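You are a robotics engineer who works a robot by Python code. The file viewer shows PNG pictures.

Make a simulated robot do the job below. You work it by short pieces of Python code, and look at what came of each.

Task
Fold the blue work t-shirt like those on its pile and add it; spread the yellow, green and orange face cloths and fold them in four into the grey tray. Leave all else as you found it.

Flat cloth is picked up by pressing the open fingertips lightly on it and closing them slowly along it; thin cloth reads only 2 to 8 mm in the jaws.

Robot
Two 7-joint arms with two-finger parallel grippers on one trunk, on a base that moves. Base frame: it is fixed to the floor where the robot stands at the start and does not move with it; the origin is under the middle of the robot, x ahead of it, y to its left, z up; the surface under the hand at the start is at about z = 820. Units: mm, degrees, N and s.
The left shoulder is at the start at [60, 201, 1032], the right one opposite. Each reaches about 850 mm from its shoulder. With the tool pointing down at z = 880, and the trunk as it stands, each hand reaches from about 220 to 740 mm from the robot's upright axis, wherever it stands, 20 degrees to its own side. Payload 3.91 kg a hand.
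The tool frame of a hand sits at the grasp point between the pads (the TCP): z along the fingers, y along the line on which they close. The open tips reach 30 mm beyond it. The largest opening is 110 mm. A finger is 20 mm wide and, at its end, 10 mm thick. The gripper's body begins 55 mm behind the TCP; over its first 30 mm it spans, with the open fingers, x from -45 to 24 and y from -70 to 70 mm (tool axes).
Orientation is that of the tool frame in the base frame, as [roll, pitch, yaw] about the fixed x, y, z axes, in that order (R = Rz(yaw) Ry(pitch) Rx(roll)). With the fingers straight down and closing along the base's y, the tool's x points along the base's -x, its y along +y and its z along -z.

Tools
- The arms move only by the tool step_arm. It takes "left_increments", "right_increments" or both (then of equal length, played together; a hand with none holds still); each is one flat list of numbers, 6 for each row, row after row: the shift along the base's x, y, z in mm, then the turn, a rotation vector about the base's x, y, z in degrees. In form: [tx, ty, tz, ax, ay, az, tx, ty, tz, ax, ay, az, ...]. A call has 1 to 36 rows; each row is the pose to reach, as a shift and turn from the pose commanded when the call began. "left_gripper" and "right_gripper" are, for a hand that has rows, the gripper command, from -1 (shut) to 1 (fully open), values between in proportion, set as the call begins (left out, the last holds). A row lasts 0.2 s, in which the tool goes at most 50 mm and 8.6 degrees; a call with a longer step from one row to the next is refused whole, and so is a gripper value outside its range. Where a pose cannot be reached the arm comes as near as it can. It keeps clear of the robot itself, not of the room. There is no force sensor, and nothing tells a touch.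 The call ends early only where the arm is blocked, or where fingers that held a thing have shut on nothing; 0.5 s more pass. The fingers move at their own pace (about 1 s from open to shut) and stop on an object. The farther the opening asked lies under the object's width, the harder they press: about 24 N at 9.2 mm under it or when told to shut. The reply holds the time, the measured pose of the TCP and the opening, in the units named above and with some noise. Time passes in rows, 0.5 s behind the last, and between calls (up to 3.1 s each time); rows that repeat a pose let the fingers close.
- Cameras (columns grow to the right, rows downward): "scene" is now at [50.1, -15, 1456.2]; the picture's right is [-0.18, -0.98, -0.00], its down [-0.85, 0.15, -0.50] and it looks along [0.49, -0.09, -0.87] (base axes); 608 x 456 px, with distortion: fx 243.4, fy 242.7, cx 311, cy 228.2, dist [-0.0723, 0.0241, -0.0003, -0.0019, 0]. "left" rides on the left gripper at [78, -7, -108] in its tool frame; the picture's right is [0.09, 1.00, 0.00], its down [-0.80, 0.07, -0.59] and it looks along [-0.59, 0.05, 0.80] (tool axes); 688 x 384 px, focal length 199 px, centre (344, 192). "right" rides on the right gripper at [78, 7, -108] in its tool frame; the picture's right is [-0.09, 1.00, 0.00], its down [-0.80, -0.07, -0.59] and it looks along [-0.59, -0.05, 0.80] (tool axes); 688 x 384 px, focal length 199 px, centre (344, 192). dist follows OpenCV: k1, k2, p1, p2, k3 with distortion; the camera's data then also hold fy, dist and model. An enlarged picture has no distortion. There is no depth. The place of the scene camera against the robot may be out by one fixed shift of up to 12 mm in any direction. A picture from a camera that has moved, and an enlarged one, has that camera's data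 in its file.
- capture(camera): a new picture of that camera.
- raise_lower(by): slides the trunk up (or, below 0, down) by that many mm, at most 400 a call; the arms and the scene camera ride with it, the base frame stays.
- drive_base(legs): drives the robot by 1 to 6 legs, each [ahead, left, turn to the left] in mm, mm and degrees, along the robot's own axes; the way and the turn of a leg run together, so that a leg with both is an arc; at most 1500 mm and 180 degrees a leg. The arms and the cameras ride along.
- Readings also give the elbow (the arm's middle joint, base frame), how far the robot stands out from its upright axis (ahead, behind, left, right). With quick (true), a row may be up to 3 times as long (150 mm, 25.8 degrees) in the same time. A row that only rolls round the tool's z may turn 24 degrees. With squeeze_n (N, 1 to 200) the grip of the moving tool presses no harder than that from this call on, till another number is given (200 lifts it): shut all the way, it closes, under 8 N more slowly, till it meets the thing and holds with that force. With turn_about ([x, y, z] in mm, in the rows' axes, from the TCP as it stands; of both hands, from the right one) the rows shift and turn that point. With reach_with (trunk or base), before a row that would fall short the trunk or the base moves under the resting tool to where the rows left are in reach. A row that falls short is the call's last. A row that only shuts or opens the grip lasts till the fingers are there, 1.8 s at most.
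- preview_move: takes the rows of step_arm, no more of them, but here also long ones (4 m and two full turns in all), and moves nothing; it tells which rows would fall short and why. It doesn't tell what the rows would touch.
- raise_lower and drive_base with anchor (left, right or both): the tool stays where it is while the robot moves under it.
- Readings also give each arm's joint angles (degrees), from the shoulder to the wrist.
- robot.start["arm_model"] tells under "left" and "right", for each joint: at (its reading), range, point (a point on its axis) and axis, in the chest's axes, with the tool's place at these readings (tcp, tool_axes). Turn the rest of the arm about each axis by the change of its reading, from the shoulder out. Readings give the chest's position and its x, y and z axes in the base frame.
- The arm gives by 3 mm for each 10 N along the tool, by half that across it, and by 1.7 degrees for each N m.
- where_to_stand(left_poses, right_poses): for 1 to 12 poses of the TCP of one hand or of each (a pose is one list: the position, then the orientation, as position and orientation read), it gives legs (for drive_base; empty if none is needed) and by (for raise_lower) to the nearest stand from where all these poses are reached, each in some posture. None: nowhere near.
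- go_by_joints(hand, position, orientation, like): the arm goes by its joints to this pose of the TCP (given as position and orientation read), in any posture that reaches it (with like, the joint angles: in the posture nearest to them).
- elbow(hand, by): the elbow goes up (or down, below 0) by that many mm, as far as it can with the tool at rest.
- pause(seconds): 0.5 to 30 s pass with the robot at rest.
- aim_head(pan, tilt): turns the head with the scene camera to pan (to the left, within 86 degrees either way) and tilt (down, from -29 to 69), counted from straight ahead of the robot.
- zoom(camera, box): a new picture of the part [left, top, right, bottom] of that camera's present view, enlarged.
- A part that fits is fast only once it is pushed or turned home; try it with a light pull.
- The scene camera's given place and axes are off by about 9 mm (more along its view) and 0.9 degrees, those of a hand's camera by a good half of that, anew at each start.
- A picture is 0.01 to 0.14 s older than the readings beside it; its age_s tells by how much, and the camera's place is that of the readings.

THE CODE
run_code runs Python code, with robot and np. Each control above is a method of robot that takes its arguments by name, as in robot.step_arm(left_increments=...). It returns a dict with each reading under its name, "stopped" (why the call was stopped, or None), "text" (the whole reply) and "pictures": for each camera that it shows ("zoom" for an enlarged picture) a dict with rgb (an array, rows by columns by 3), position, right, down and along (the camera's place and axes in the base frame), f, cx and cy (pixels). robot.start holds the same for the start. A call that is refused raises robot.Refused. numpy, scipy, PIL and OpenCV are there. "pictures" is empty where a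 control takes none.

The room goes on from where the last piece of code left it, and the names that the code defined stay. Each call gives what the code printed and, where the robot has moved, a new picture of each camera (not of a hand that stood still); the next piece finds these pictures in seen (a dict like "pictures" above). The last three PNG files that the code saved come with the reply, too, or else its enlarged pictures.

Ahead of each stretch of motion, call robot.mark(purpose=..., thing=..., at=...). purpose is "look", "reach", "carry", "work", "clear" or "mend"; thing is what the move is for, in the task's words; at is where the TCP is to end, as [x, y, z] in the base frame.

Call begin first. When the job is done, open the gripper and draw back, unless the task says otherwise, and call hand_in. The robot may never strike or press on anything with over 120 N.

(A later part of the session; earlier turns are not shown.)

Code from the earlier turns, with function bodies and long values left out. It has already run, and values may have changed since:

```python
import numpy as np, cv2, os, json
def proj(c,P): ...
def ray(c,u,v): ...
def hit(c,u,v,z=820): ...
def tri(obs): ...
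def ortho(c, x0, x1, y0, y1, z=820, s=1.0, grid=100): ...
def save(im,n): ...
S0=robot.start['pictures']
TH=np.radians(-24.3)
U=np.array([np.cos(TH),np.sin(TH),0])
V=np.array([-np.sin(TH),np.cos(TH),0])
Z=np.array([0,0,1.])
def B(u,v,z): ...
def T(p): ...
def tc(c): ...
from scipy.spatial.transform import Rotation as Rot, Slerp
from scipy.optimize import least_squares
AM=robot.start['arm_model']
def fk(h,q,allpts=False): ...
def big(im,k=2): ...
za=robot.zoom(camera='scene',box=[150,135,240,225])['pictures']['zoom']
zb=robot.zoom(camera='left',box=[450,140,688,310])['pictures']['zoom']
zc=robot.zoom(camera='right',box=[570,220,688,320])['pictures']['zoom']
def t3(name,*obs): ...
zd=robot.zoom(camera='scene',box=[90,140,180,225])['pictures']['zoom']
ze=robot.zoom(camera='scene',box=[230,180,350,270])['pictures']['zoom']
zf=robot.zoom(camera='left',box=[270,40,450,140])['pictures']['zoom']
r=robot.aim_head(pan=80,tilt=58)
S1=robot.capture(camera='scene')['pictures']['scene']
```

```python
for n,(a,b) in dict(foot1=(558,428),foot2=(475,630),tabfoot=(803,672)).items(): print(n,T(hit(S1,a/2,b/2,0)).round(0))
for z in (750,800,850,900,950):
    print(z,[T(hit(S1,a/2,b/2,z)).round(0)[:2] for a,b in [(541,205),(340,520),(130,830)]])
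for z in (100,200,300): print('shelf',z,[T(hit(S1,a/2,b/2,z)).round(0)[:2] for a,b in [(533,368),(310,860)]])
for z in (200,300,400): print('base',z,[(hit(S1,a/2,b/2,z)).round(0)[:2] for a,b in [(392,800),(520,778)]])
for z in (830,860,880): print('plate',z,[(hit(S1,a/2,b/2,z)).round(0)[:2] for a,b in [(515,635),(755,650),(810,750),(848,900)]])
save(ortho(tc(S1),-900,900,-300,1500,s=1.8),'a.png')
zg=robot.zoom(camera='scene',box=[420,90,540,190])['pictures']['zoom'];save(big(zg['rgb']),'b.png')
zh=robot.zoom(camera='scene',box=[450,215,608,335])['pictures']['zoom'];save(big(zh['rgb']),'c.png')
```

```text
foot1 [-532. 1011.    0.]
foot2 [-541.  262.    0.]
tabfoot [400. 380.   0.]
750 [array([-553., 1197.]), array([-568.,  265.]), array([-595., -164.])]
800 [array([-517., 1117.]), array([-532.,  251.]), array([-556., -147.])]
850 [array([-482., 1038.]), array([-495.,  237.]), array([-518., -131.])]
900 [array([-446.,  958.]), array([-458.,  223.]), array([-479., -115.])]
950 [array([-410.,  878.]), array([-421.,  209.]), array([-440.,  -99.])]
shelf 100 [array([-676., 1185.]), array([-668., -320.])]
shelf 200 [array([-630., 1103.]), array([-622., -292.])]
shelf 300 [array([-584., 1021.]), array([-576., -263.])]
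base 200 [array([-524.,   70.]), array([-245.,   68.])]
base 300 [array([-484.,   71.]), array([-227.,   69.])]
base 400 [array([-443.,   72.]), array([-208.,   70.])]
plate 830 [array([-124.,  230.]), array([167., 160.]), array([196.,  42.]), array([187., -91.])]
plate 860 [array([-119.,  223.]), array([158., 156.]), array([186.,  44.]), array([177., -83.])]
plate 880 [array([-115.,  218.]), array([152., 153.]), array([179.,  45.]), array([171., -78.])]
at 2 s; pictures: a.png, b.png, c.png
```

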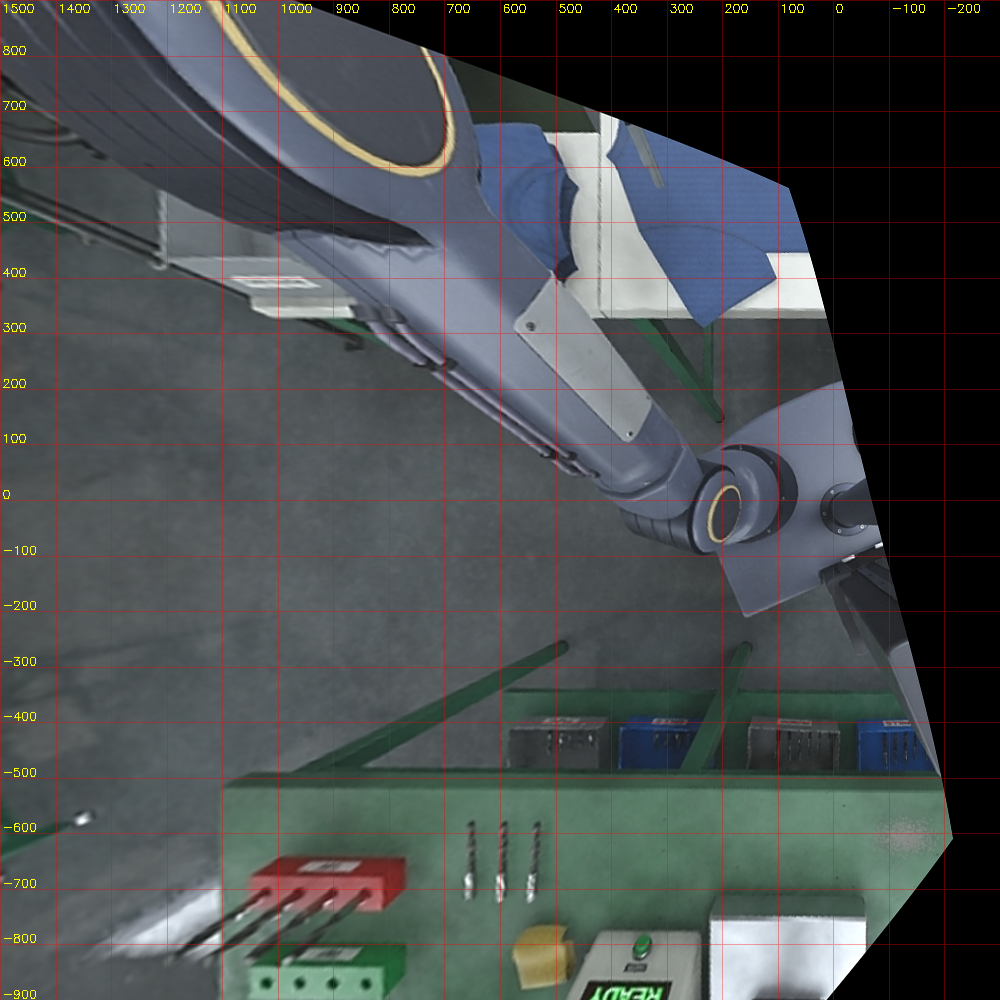

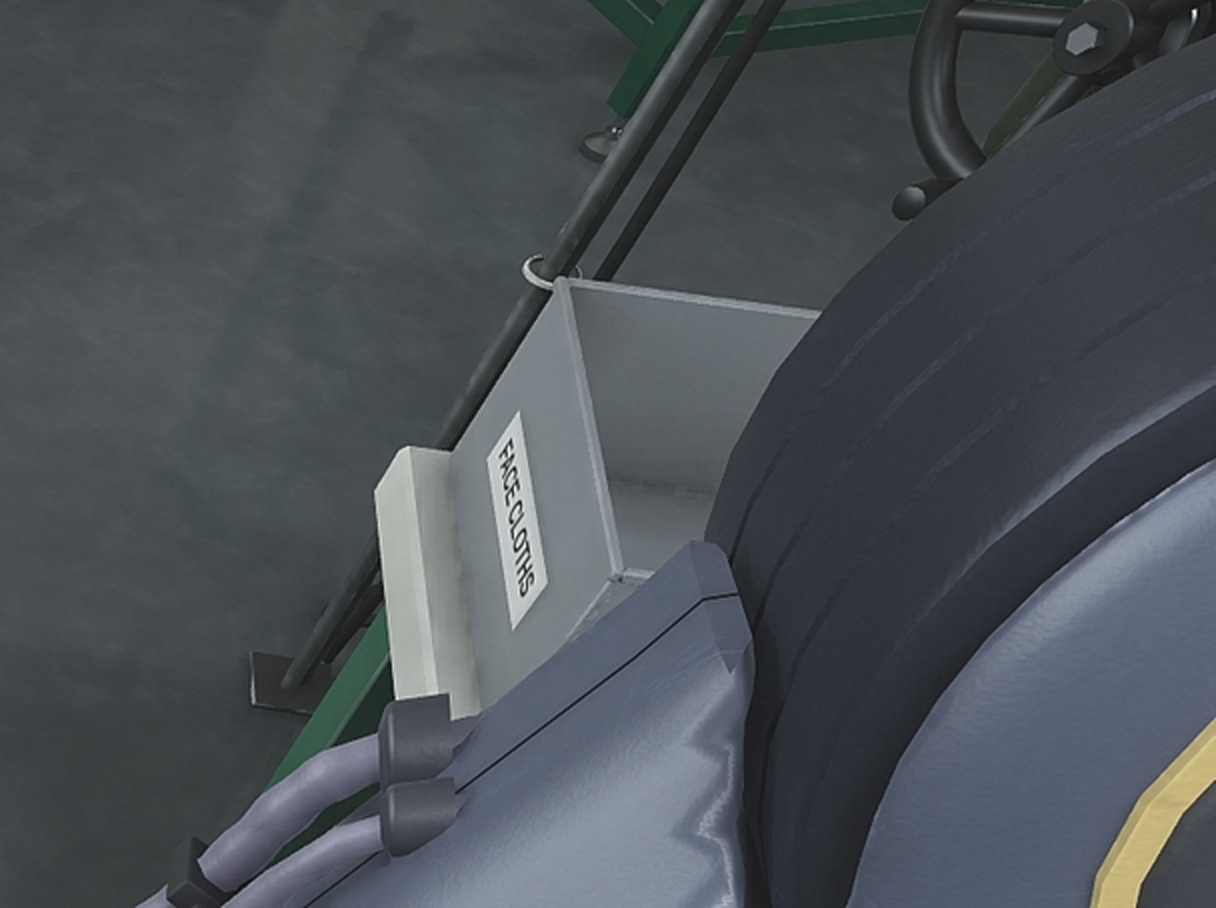

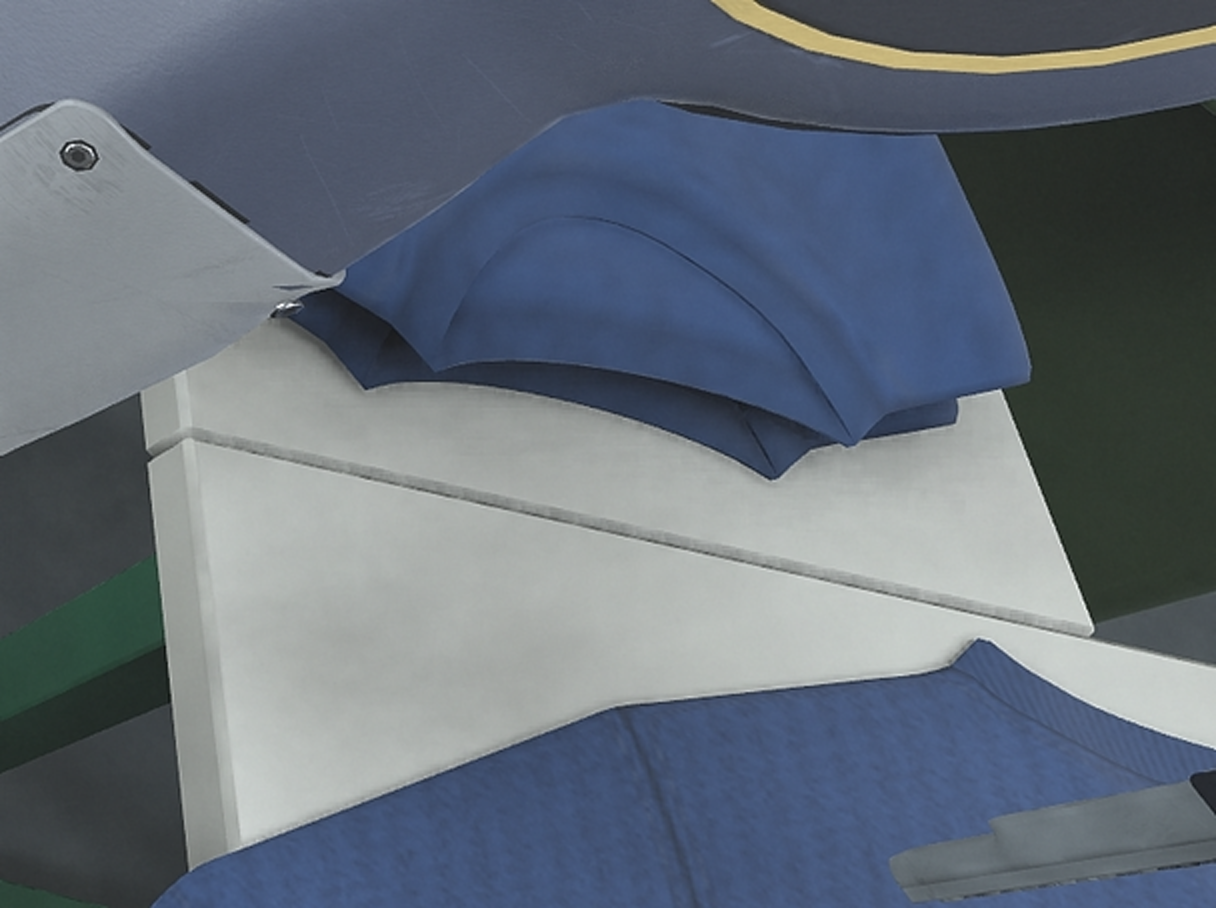

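```python
RT=np.stack([U,V,Z],1)   # table->base
ST={}
def upd(r):
    ST.update({k:v for k,v in r.items() if k not in('pictures',)})
    return r
upd(r)
def meas(h): return T(ST[h+'_position']), RT.T@Rot.from_euler('xyz',ST[h+'_orientation'],degrees=True).as_matrix()
CMD={}
def sync(hs=('left','right')):
    for h in hs: CMD[h]=meas(h)
def basepose():
    x,y,hd=ST['robot x, y, heading'];p=T([x,y,0]);return p[0],p[1],hd-np.degrees(TH)
def status():
    for h in('left','right'):
        p,R=meas(h);print(h,p.round(1),'z',R[:,2].round(2),'y',R[:,1].round(2),'w',ST[h+'_grip_width'],'q',ST[h+'_joint angles'],'err',(p-CMD[h][0]).round(1) if h in CMD else '')
    print('base',np.round(basepose(),1),'chest z',ST['chest position'][2],'t',ST['time_s'],'stopped',ST['stopped'])
def leg_to(frm,to):
    u0,v0,a0=frm;u,v,a=to;th=np.radians(a-a0);d=np.array([u-u0,v-v0]);c=-(np.radians(a0)+th/2)
    l=np.array([[np.cos(c),-np.sin(c)],[np.sin(c),np.cos(c)]])@d/np.sinc(th/2/np.pi)
    return [float(l[0]),float(l[1]),float(a-a0)]
def drive(*tos,anchor=None):
    f=basepose();legs=[]
    for t in tos: legs.append(leg_to(f,t));f=t
    kw={'anchor':anchor} if anchor else {}
    r=upd(robot.drive_base(legs=legs,**kw));sync()
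    if r['stopped']: print(r['text'])
    return r
def mark(p,thing,at): robot.mark(purpose=p,thing=thing,at=[float(x) for x in B(*at)])
mark('reach','blue work t-shirt',(310,160,1047))
r=drive((-90,-40,0))
upd(robot.aim_head(pan=0,tilt=50))
status();print(ST['stands out'])
S2={k:robot.capture(camera=k)['pictures'][k] for k in('scene','left','right')}
save(ortho(tc(S2['scene']),200,1100,-800,1000,s=1.3),'a.png')
```

```text
left [ 359.2  -28.8 1047.1] z [-0.  0. -1.] y [-0.  1.  0.] w 110.0 q [-37.2, 32.7, -5.6, 84.5, -14.4, 74.3, 37.6] err [-1.4 -0.3  0.6]
right [ 290.  -386.7  961.9] z [-0.  0. -1.] y [0. 1. 0.] w 110.0 q [8.0, 9.9, -8.7, 110.2, -21.5, 56.1, -5.0] err [-1.1 -0.2  0.4]
base [-88.  -41.4   0.2] chest z 1031.8 t 5.7 stopped None
[500.0, 290.0, 300.0, 420.0]
at 6 s; pictures: scene, right, left, a.png
```

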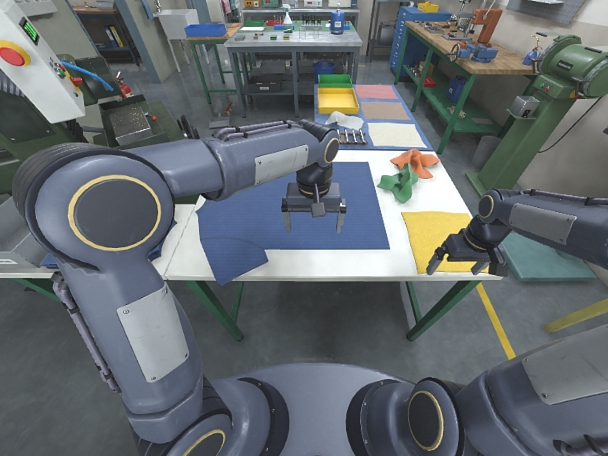

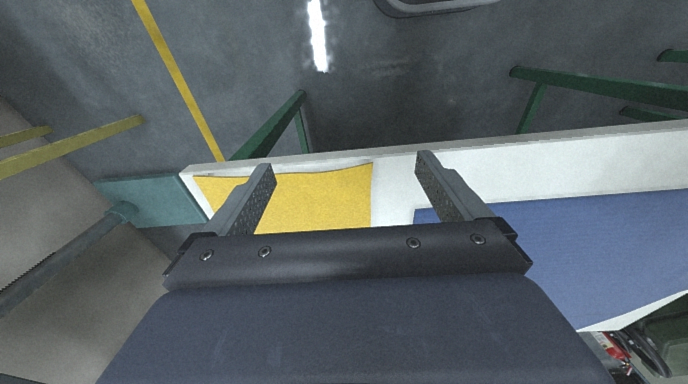

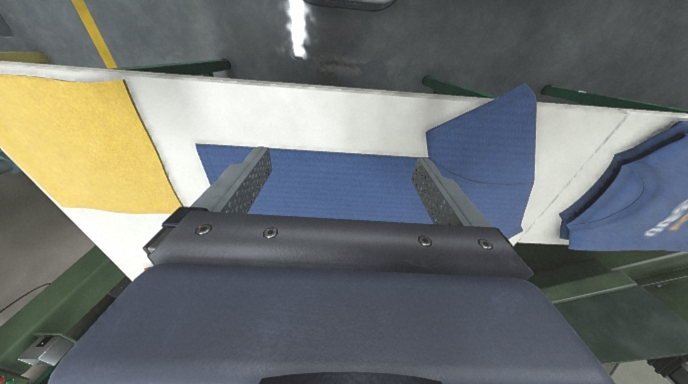

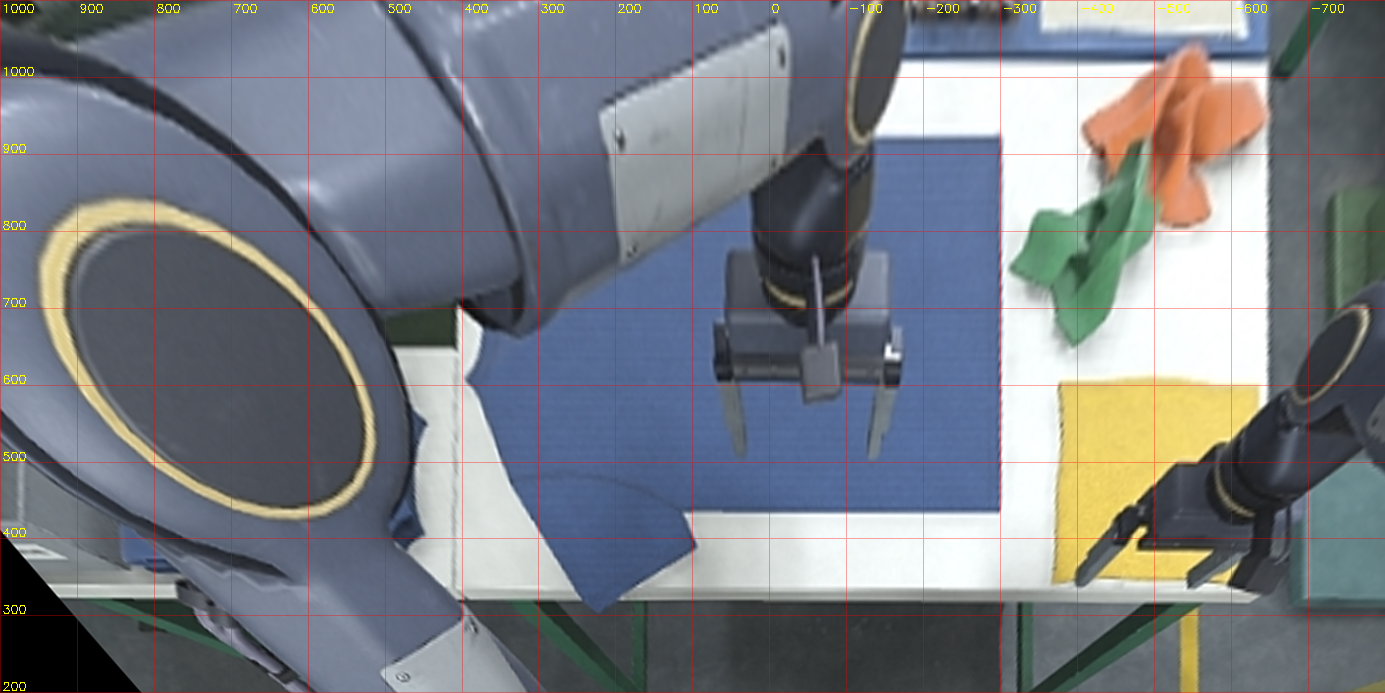

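```python
PICS={'s0':('scene',S0['scene']),'l0':('left',S0['left']),'r0':('right',S0['right']),'s1':('scene',S1),'s2':('scene',S2['scene']),'l2':('left',S2['left']),'r2':('right',S2['right'])}
OBS={
'hemN':{'s0':(445,247),'r0':(243,39),'s2':(389,249),'l2':(196,144),'r2':(415,209)},
'hemF':{'l0':(46,218),'s2':(368,163)},
'armpit':{'s0':(309,219),'l0':(300,106),'r0':(557,158),'s1':(533,408),'s2':(265,249)},
'cuffL':{'s0':(310,233),'l0':(298,69),'r0':(581,121),'s1':(513,411),'s2':(268,261),'l2':(426,132)},
'tip':{'s0':(260,248),'l0':(407,62),'s1':(468,339),'s2':(220,285),'l2':(526,84)},
'yFL':{'s0':(467,208),'r0':(180,162),'s2':(401,212)},
'yNL':{'s2':(418,274),'l2':(124,80),'r2':(373,163)},
}
def refine(img,p,w=3):
    g=img.astype(np.float32); g=cv2.cvtColor(g,cv2.COLOR_RGB2GRAY)
    q=cv2.cornerSubPix(g,np.array([[p]],np.float32),(w,w),(-1,-1),(3,40,0.001))[0,0]
    return q
tiles=[]
OB2={}
for n,d in OBS.items():
    row=[];OB2[n]={}
    for k,p in d.items():
        img=PICS[k][1]['rgb'];q=refine(img,p);OB2[n][k]=q
        M=np.array([[10,0,90-10*p[0]],[0,10,90-10*p[1]]],float)
        t=cv2.warpAffine(np.ascontiguousarray(img),M,(180,180),flags=cv2.INTER_CUBIC)
        cv2.circle(t,(int(90+10*(q[0]-p[0])),int(90+10*(q[1]-p[1]))),2,(255,0,0),-1);cv2.putText(t,n+' '+k,(2,12),0,.45,(255,0,255),1);row.append(t)
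    row+= [np.zeros((180,180,3),np.uint8)]*(6-len(row));tiles.append(np.hstack(row))
save(np.vstack(tiles),'a.png')
zi=robot.zoom(camera='scene',box=[270,170,365,242])['pictures']['zoom'];save(big(zi['rgb']),'b.png')
zj=robot.zoom(camera='left',box=[230,130,460,240])['pictures']['zoom'];save(big(zj['rgb']),'c.png')
```

```text
at 6 s; pictures: a.png, b.png, c.png
```

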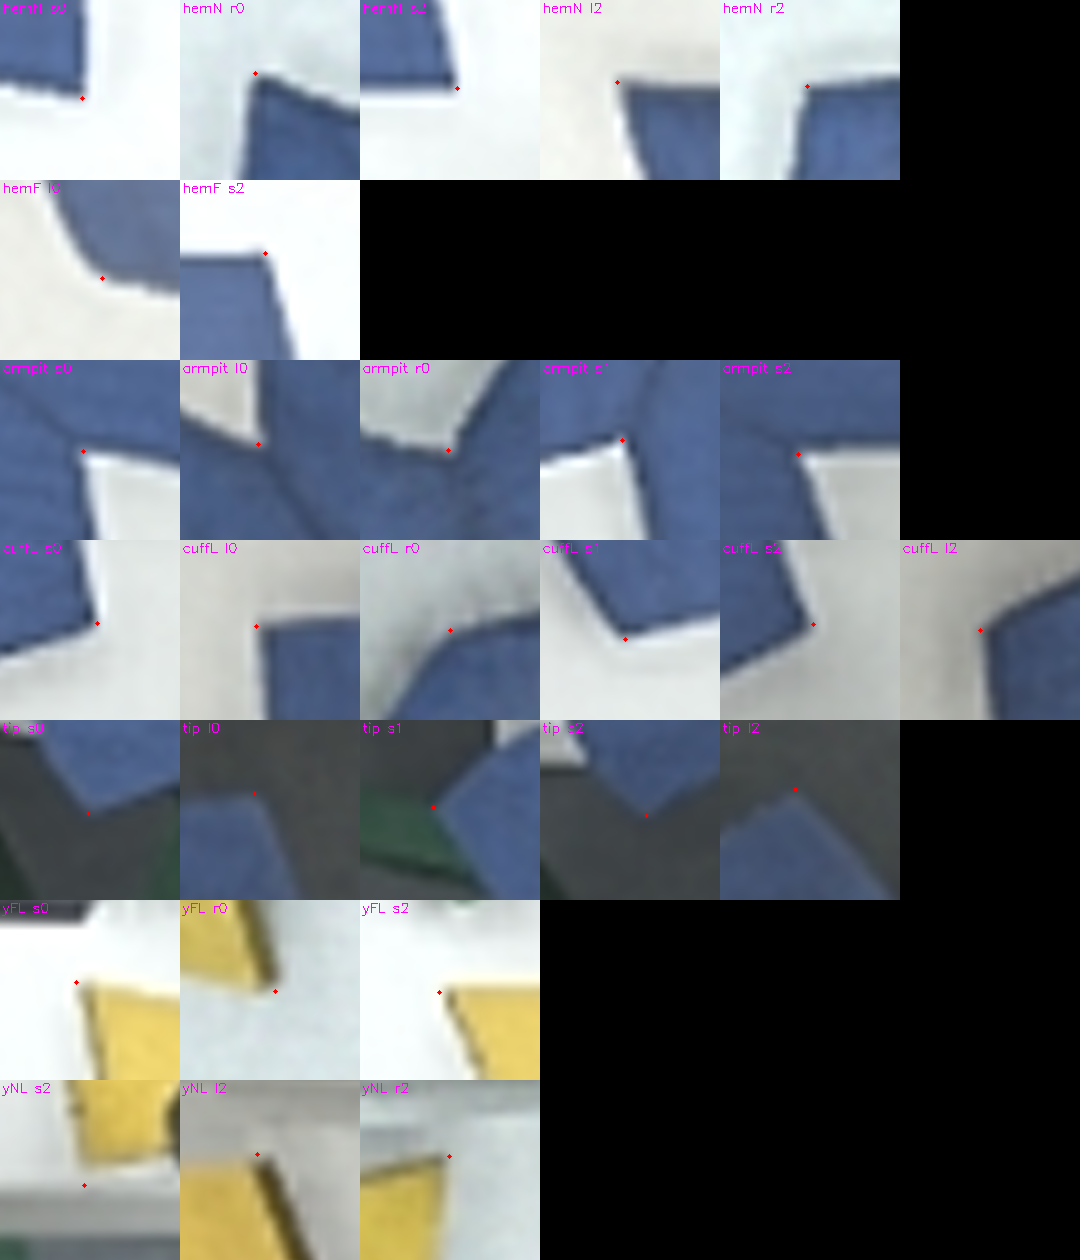

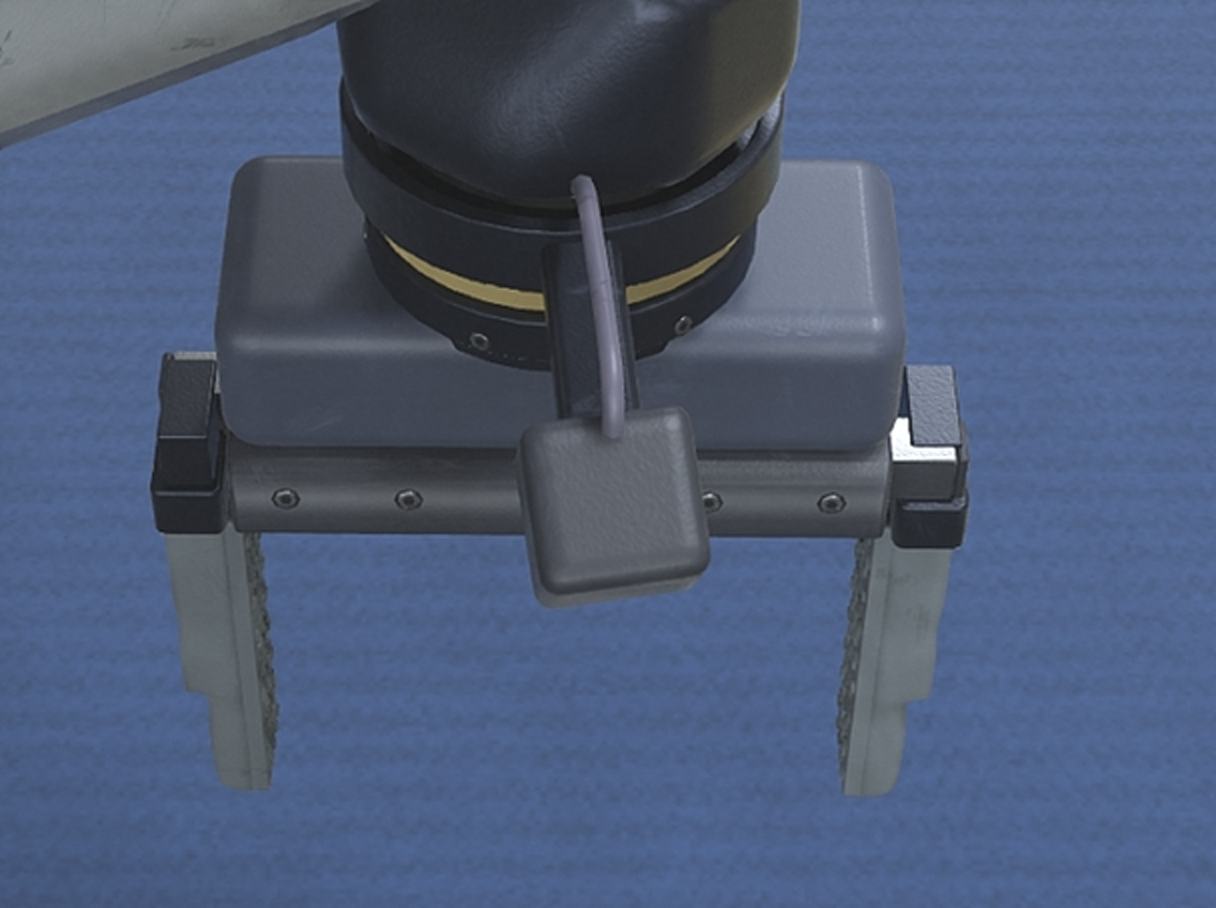

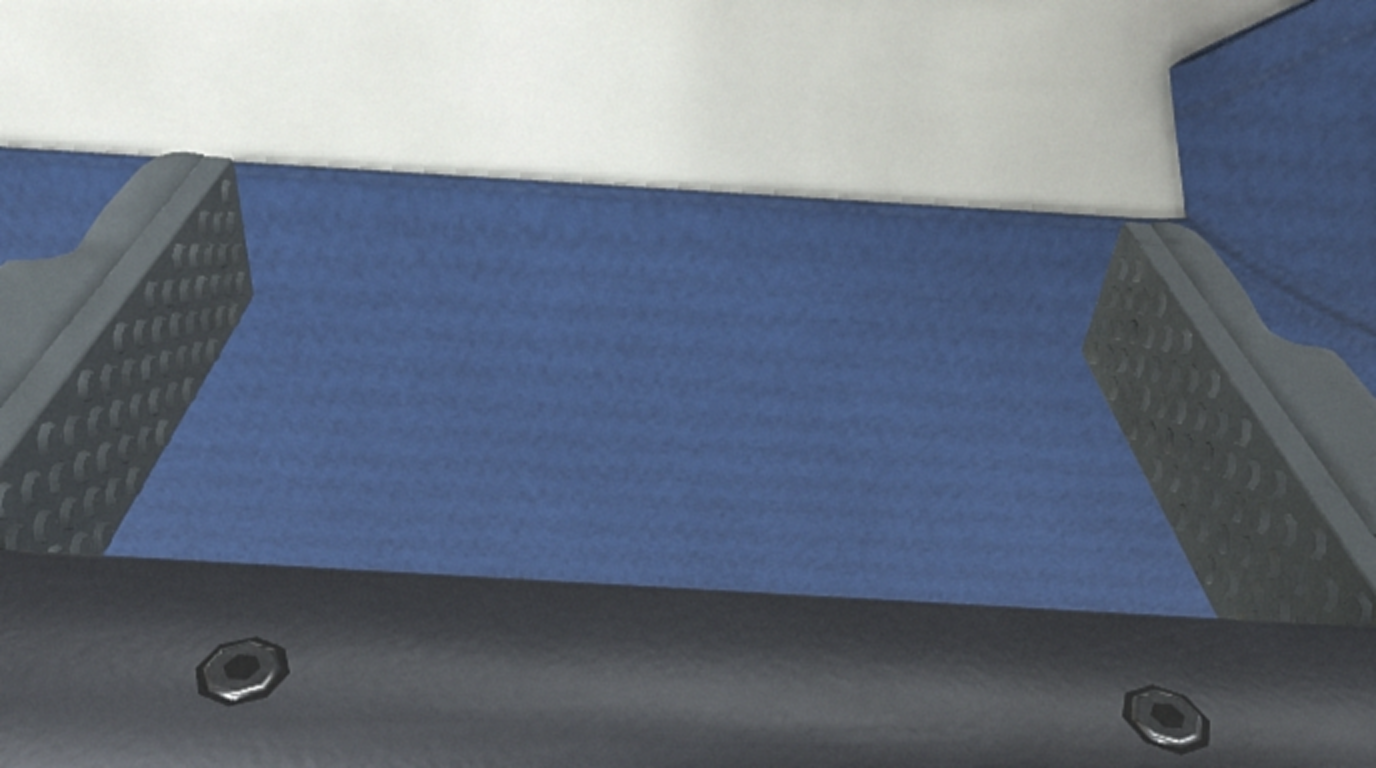

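```python
del OB2['yNL']['s2']
ALL=[]  # (name, camname, cam, u, v, sigma_rad)
for n,d in OB2.items():
    for k,q in d.items(): ALL.append((n,PICS[k][0],PICS[k][1],q[0]+.5,q[1]+.5,0.7/220))
def addz(n,cn,c,a,b,s=0.0015): ALL.append((n,cn,c,a/2,b/2,s))
for n,l in {'seamB':[('scene',za,1085,215),('right',zc,433,440),('scene',zh,1093,631)],
 'seamF':[('scene',za,742,897),('left',zb,440,8),('scene',zh,193,435)],
 'tnn':[('scene',za,722,642),('left',zb,378,224),('scene',zh,440,372)],
 'bnn':[('scene',za,734,713),('left',zb,376,175),('scene',zh,366,389)],
 'tns':[('scene',za,497,762),('left',zb,596,160)],
 'bns':[('scene',za,505,826),('left',zb,585,113)],
 'tfn':[('scene',za,893,320),('right',zc,953,372),('scene',zh,853,446)],
 'bfn':[('scene',za,921,393),('right',zc,902,271),('scene',zh,774,479)],
 'tfs':[('scene',za,860,162),('right',zc,850,558),('scene',zh,1030,381)],
 'bfs':[('scene',za,895,230),('right',zc,792,466),('scene',zh,956,422)],
 'cuffL':[('scene',ze,822,536),('left',zf,209,221),('left',zj,1170,68)],
 'armpit':[('scene',ze,799,400),('left',zf,226,504),('left',zj,1186,218)],
 'tip':[('scene',ze,314,691),('left',zf,1044,167)],
 'trayC':[('scene',zg,562,280),('left',zb,1368,665)],
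 }.items():
    for cn,c,a,b in l: addz(n,cn,c,a,b,0.003 if n in('seamB','seamF','tns','bns','tfs','bfs','trayC') else 0.0015)
def toolpt(h,p):
    P=np.array(ST[h+'_position']);R=Rot.from_euler('xyz',ST[h+'_orientation'],degrees=True).as_matrix();return P+R@np.array(p,float)
KN=[('left',zj,233/2,160/2,toolpt('left',(10,-55,30))),('left',zj,253/2,293/2,toolpt('left',(-10,-55,30))),('left',zj,1127/2,224/2,toolpt('left',(10,55,30))),('left',zj,1083/2,351/2,toolpt('left',(-10,55,30))),
    ('scene',zi,270/2,787/2,toolpt('left',(10,55,30))),('scene',zi,845/2,793/2,toolpt('left',(10,-55,30)))]
CAL={k:np.zeros(6) for k in('scene','left','right')}
def fix(cn,c,cal=None):
    x=(cal or CAL)[cn];M=np.stack([c['right'],c['down'],c['along']],1);d=dict(c)
    M2=M@Rot.from_rotvec(np.radians(x[3:])).as_matrix()
    d['position']=c['position']+M@x[:3];d['right'],d['down'],d['along']=M2.T;return d
def bundle():
    names=sorted({a[0] for a in ALL})
    p0=[tri([(fix(a[1],a[2]),a[3],a[4]) for a in ALL if a[0]==n])[0] for n in names]
    def unpack(x): return {k:x[6*i:6*i+6] for i,k in enumerate(('scene','left','right'))},dict(zip(names,x[19:].reshape(-1,3))),x[18]
    def res(x):
        cal,P,zt=unpack(x);o=[]
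        for n,cn,c,u,v,s in ALL: o+=list((proj(fix(cn,c,cal),P[n])-[u,v])/c['f']/s)
        for cn,c,u,v,p in KN: o+=list((proj(fix(cn,c,cal),p)-[u,v])/c['f']/0.004)
        for k in cal: o+=list(cal[k][:3]/(7 if k=='scene' else 3))+list(cal[k][3:]/(0.7 if k=='scene' else 0.4))
        for n in FLAT: o.append((P[n][2]-zt-FLAT[n])/1.0)
        return np.array(o)
    s=least_squares(res,np.concatenate([np.concatenate([CAL[k] for k in('scene','left','right')]),[820],np.ravel(p0)]),loss='soft_l1')
    cal,P,zt=unpack(s.x);CAL.update(cal)
    cov=np.linalg.inv(s.jac.T@s.jac)
    print('rms',np.sqrt(np.mean(s.fun**2)),'zt',zt,np.sqrt(cov[18,18]));print({k:v.round(2) for k,v in cal.items()})
    for n in names: print(n,T(P[n]).round(1))
    return s
FLAT={'hemN':2,'hemF':2,'armpit':2,'cuffL':3,'seamB':0,'seamF':0,'yFL':3,'yNL':3}
s=bundle();print(s.fun[2*len(ALL):2*len(ALL)+12].round(1))
```

```text
rms 0.6574914819930381 zt 815.6923353224091 1.4753604356613623
{'scene': array([-10.78,  -2.08,  -6.38,   0.44,  -0.68,  -0.9 ]), 'left': array([-0.34,  2.74,  4.27,  0.35, -0.26,  0.34]), 'right': array([-4.27,  1.27,  3.62, -0.47,  0.16, -0.22])}
armpit [438.8 133.8 817.5]
bfn [552.9 476.  817.5]
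bfs [615.7 512.3 831.5]
bnn [406.7 476.9 814.4]
bns [342.3 520.8 822.5]
cuffL [393.  113.  819.2]
hemF [ 952.6 -284.3  817.9]
hemN [ 446.4 -284.8  818.1]
seamB [656.9 444.8 815. ]
seamF [340.2 436.9 815.3]
tfn [566.8 486.2 837.3]
tfs [627.4 524.8 850.9]
tip [309.7 247.6 804.2]
tnn [419.6 477.7 836.3]
tns [353.1 518.2 845.8]
trayC [ 349.  1081.4  906.4]
yFL [ 619.4 -358.9  818.7]
yNL [ 351.3 -354.2  818.7]
[ 0.1 -0.8  0.4  1.5 -0.2 -0.5 -0.2  1.   0.   1.3 -0.9  1.4]
at 6 s; pictures: none, as the robot has not moved
```

```python
from scipy.interpolate import PchipInterpolator, CubicSpline
def Rz(a): return Rot.from_euler('z',a,degrees=True).as_matrix()
def Rax(ax,a): ax=np.array(ax,float);return Rot.from_rotvec(ax/np.linalg.norm(ax)*np.radians(a)).as_matrix()
R0=np.diag([-1.,1,-1])
def Rd(yaw=0,lean=0,toward=0):
    # fingers down, turned by yaw; body leaning by `lean` toward table direction `toward` (deg from +u)
    t=np.radians(toward);return Rax((-np.sin(t),np.cos(t),0),lean)@Rz(yaw)@R0
def tip(p,R): return (np.array(p,float)-30*R[:,2],R)   # pose whose fingertip centre is at p
def tipof(h): p,R=CMD[h];return p+30*R[:,2]
def pathfn(h,wps):
    wps=[CMD[h]]+[(np.array(p,float),R) for p,R in wps]
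    P=np.array([w[0] for w in wps]);Rs=Rot.from_matrix([w[1] for w in wps])
    d=[max(np.linalg.norm(P[i+1]-P[i]),4*np.degrees((Rs[i+1]*Rs[i].inv()).magnitude()),1e-3) for i in range(len(P)-1)]
    s=np.r_[0,np.cumsum(d)];s/=s[-1];pi=PchipInterpolator(s,P);sl=Slerp(s,Rs)
    return lambda t:(pi(np.clip(t,0,1)),sl(np.clip(t,0,1)).as_matrix())
def sample(fns,step=40,ang=7.5,ease=True):
    ts=np.linspace(0,1,301);c=np.zeros(300)
    for f in fns.values():
        ps=[f(t) for t in ts];P=np.array([p[0] for p in ps]);R=Rot.from_matrix([p[1] for p in ps])
        c=np.maximum(c,np.maximum(np.linalg.norm(np.diff(P,axis=0),axis=1)/step,np.degrees((R[1:]*R[:-1].inv()).magnitude())/ang))
    C=np.r_[0,np.cumsum(c+1e-9)];L=C[-1]
    n=max(1,int(np.ceil(L+(1 if ease and L>1.5 else 0))))
    w=np.ones(n)
    if ease and n>2: w[0]=w[-1]=0.5
    tt=np.interp(np.cumsum(w)/w.sum()*L,C,ts)
    return {h:[f(t) for t in tt] for h,f in fns.items()}
def incs(h,poses):
    p0,Rc=CMD[h];o=[]
    for p,R in poses: o+=list(RT@(p-p0))+list(RT@Rot.from_matrix(R@Rc.T).as_rotvec(degrees=True))
    return [round(float(x),3) for x in o]
def g(w): return float(np.clip(2*w/110-1,-1,1))
LAST={}
def play(rows,grip={},**kw):
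    n=len(next(iter(rows.values())));k=int(np.ceil(n/36));m=int(np.ceil(n/k))
    for i in range(0,n,m):
        a={h+'_increments':incs(h,rows[h][i:i+m]) for h in rows}
        if i==0: a.update({h+'_gripper':g(w) for h,w in grip.items()})
        r=upd(robot.step_arm(**a,**kw));LAST['r']=r
        for h in rows: CMD[h]=rows[h][i:i+m][-1]
        if r['stopped'] or 'short' in r['text']:
            print('!!',r['stopped'],r['text'][:600]);return False
    return True
def prev(rows):
    n=len(next(iter(rows.values())));idx=np.unique(np.linspace(0,n-1,min(n,36)).round().astype(int))
    r=robot.preview_move(**{h+'_increments':incs(h,[rows[h][i] for i in idx]) for h in rows});print(n,'rows;',r['text'][:700])
def plan(step=40,ang=7.5,**w): return sample({h:(x if callable(x) else pathfn(h,x)) for h,x in w.items()},step,ang)
def cap(*ks): return {k:robot.capture(camera=k)['pictures'][k] for k in (ks or ('scene','left','right'))}
def FC(k,c): return tc(fix(k,c))
sync()
RL=Rd(-58);RR=Rd(90)
rows=plan(left=[tip((376,204,880),RL)],right=[tip((474,-262,880),RR)])
prev(rows)
```

```text
14 rows; every row is in reach
at 6 s; pictures: scene
```

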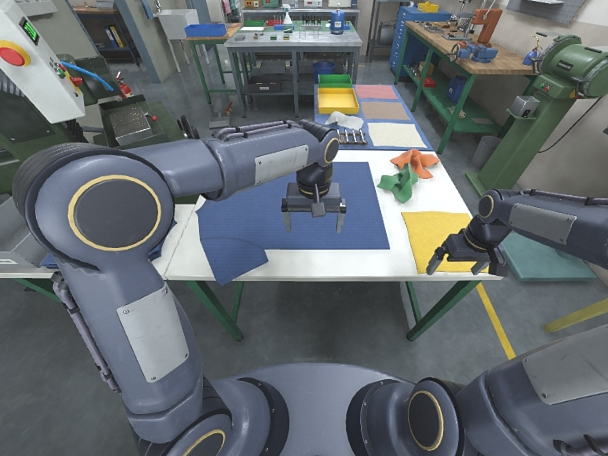

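```python
mark('reach','blue work t-shirt',(376,204,910))
play(rows,grip={'left':44,'right':44});status()
S3=cap()
save(big(S3['left']['rgb']),'a.png');save(big(S3['right']['rgb']),'b.png')
save(ortho(FC('scene',S3['scene']),200,1100,-800,1000,z=818,s=1.3),'c.png')
```

```text
left [375.6 204.5 910.1] z [-0.  0. -1.] y [ 0.85  0.53 -0.  ] w 43.8 q [0.3, 28.8, -1.8, 101.6, -24.9, 51.7, -43.8] err [-0.4  0.5  0.1]
right [ 473.5 -261.2  911. ] z [ 0.  0. -1.] y [-1. -0. -0.] w 44.1 q [5.3, 43.3, 10.7, 78.1, -30.8, 63.5, -72.4] err [-0.5  0.8  1. ]
base [-88.  -41.4   0.2] chest z 1031.8 t 9.7 stopped None
at 10 s; pictures: scene, right, left, a.png, b.png, c.png
```

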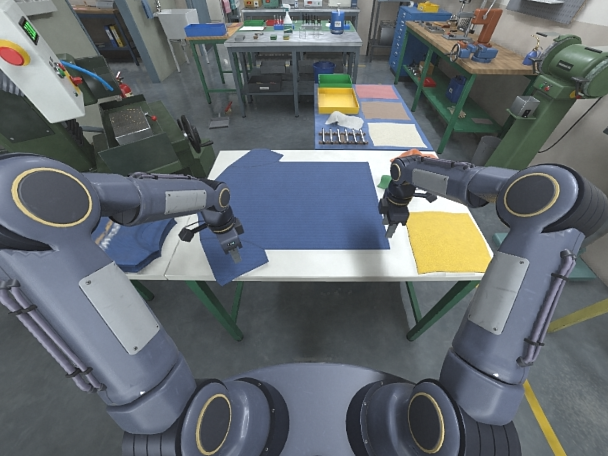

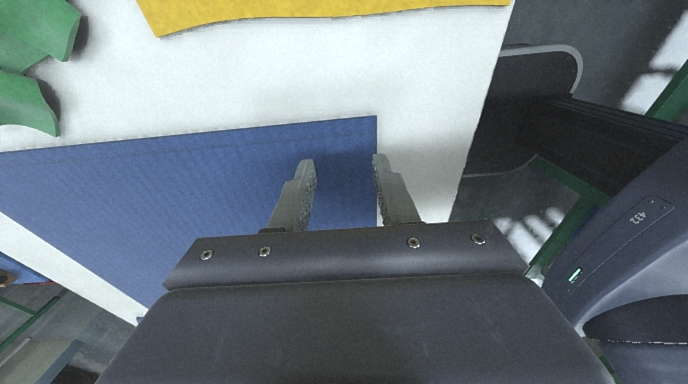

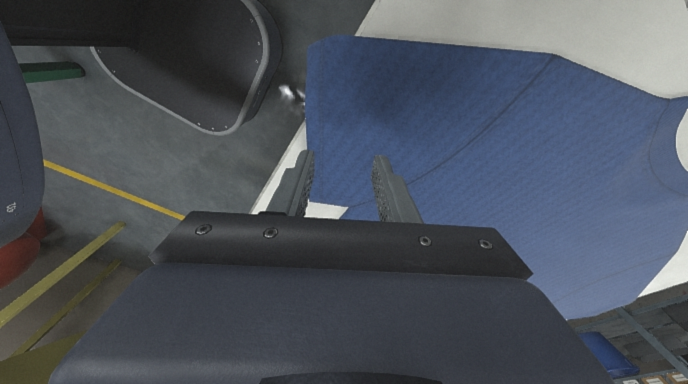

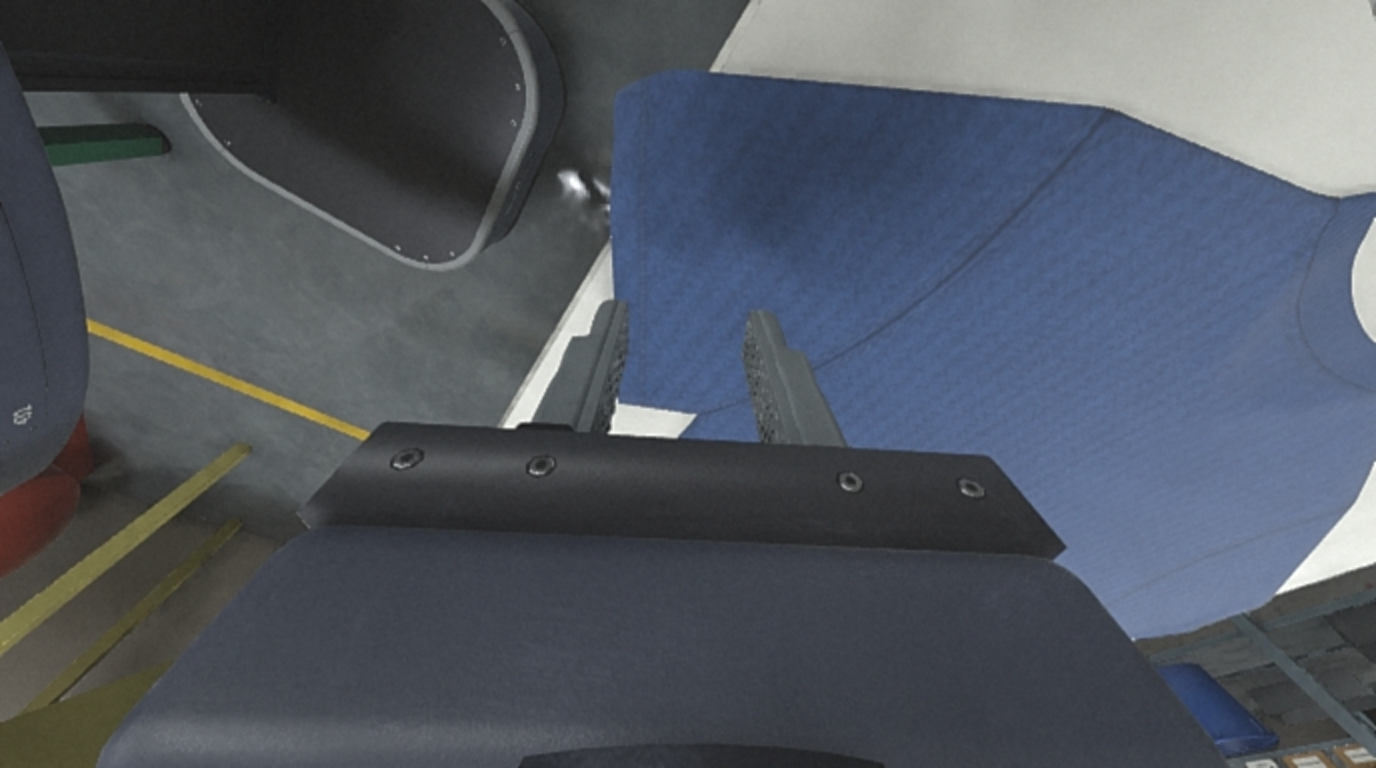

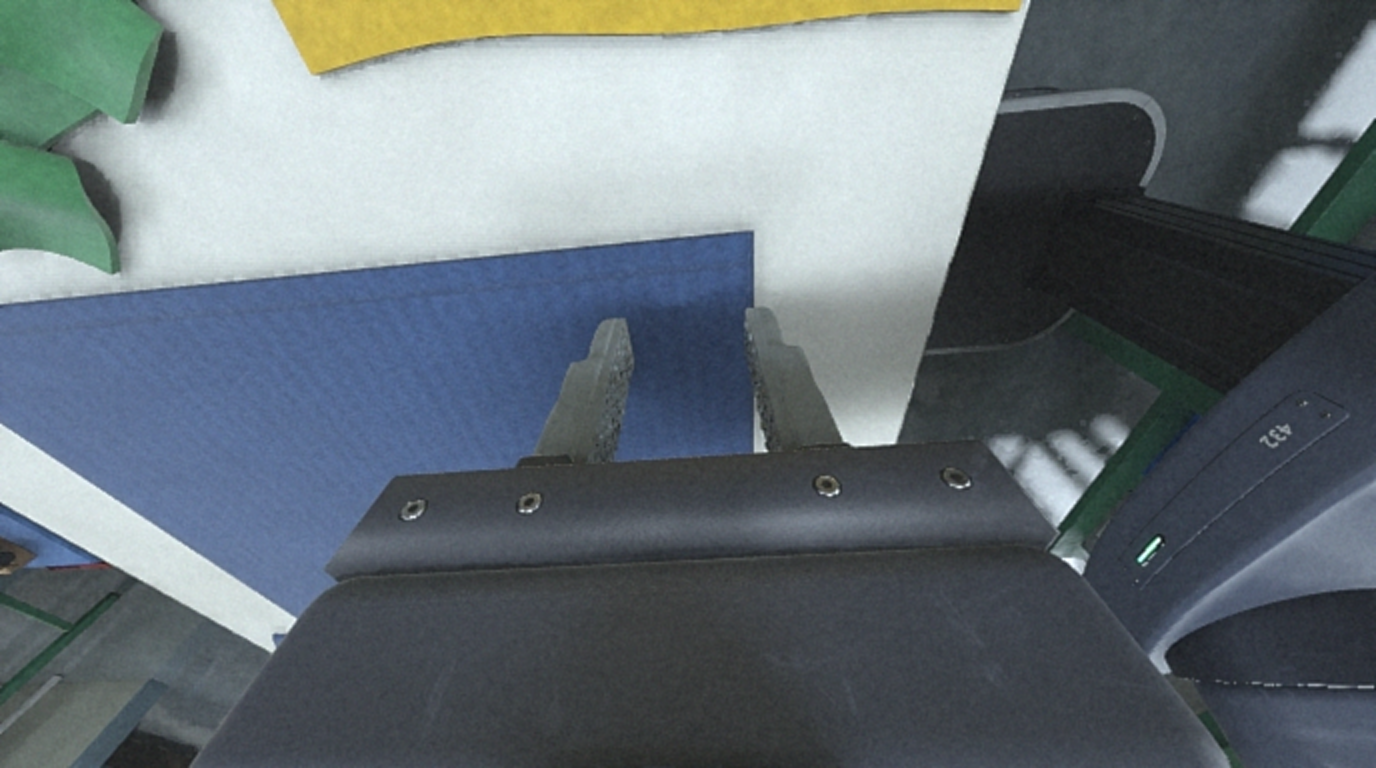

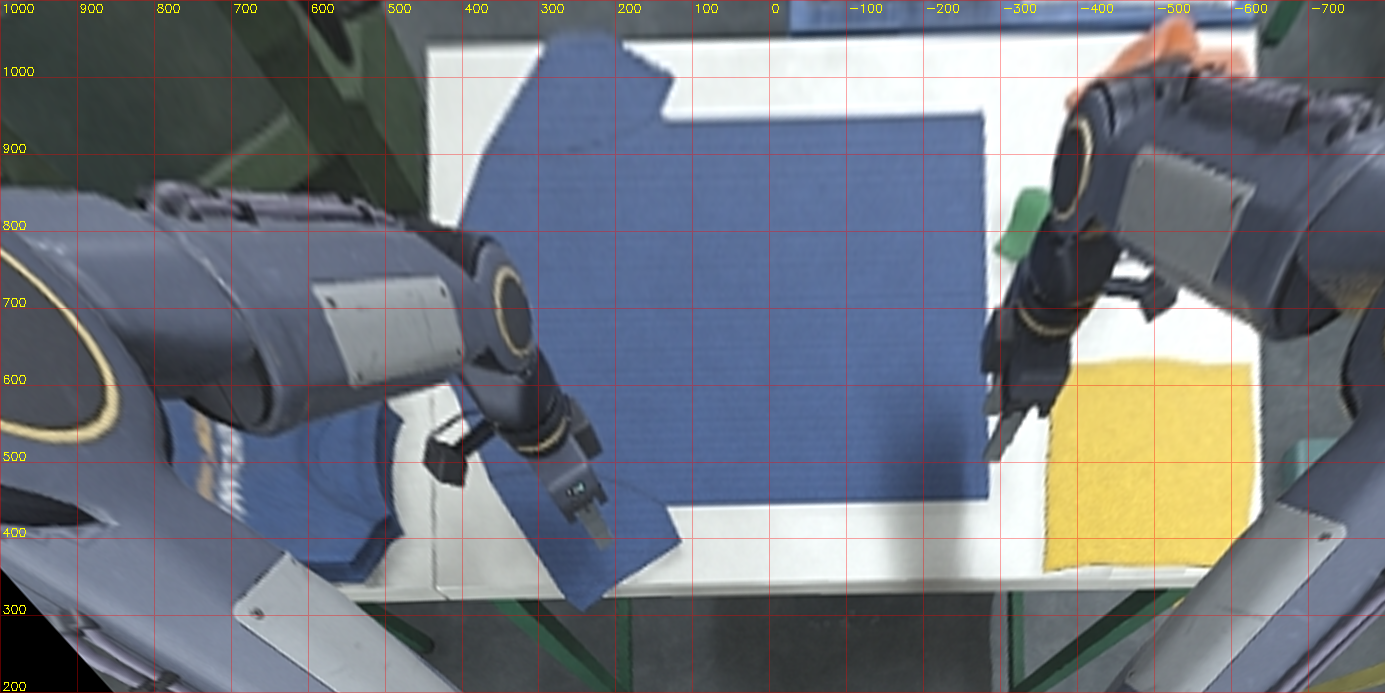

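```python
zk=robot.zoom(camera='left',box=[280,20,620,230])['pictures']['zoom'];save(big(zk['rgb']),'a.png')
zl=robot.zoom(camera='right',box=[270,100,430,200])['pictures']['zoom'];save(big(zl['rgb']),'b.png')
zm=robot.zoom(camera='scene',box=[190,135,420,305])['pictures']['zoom'];save(big(zm['rgb']),'c.png')
```

```text
at 10 s; pictures: a.png, b.png, c.png
```

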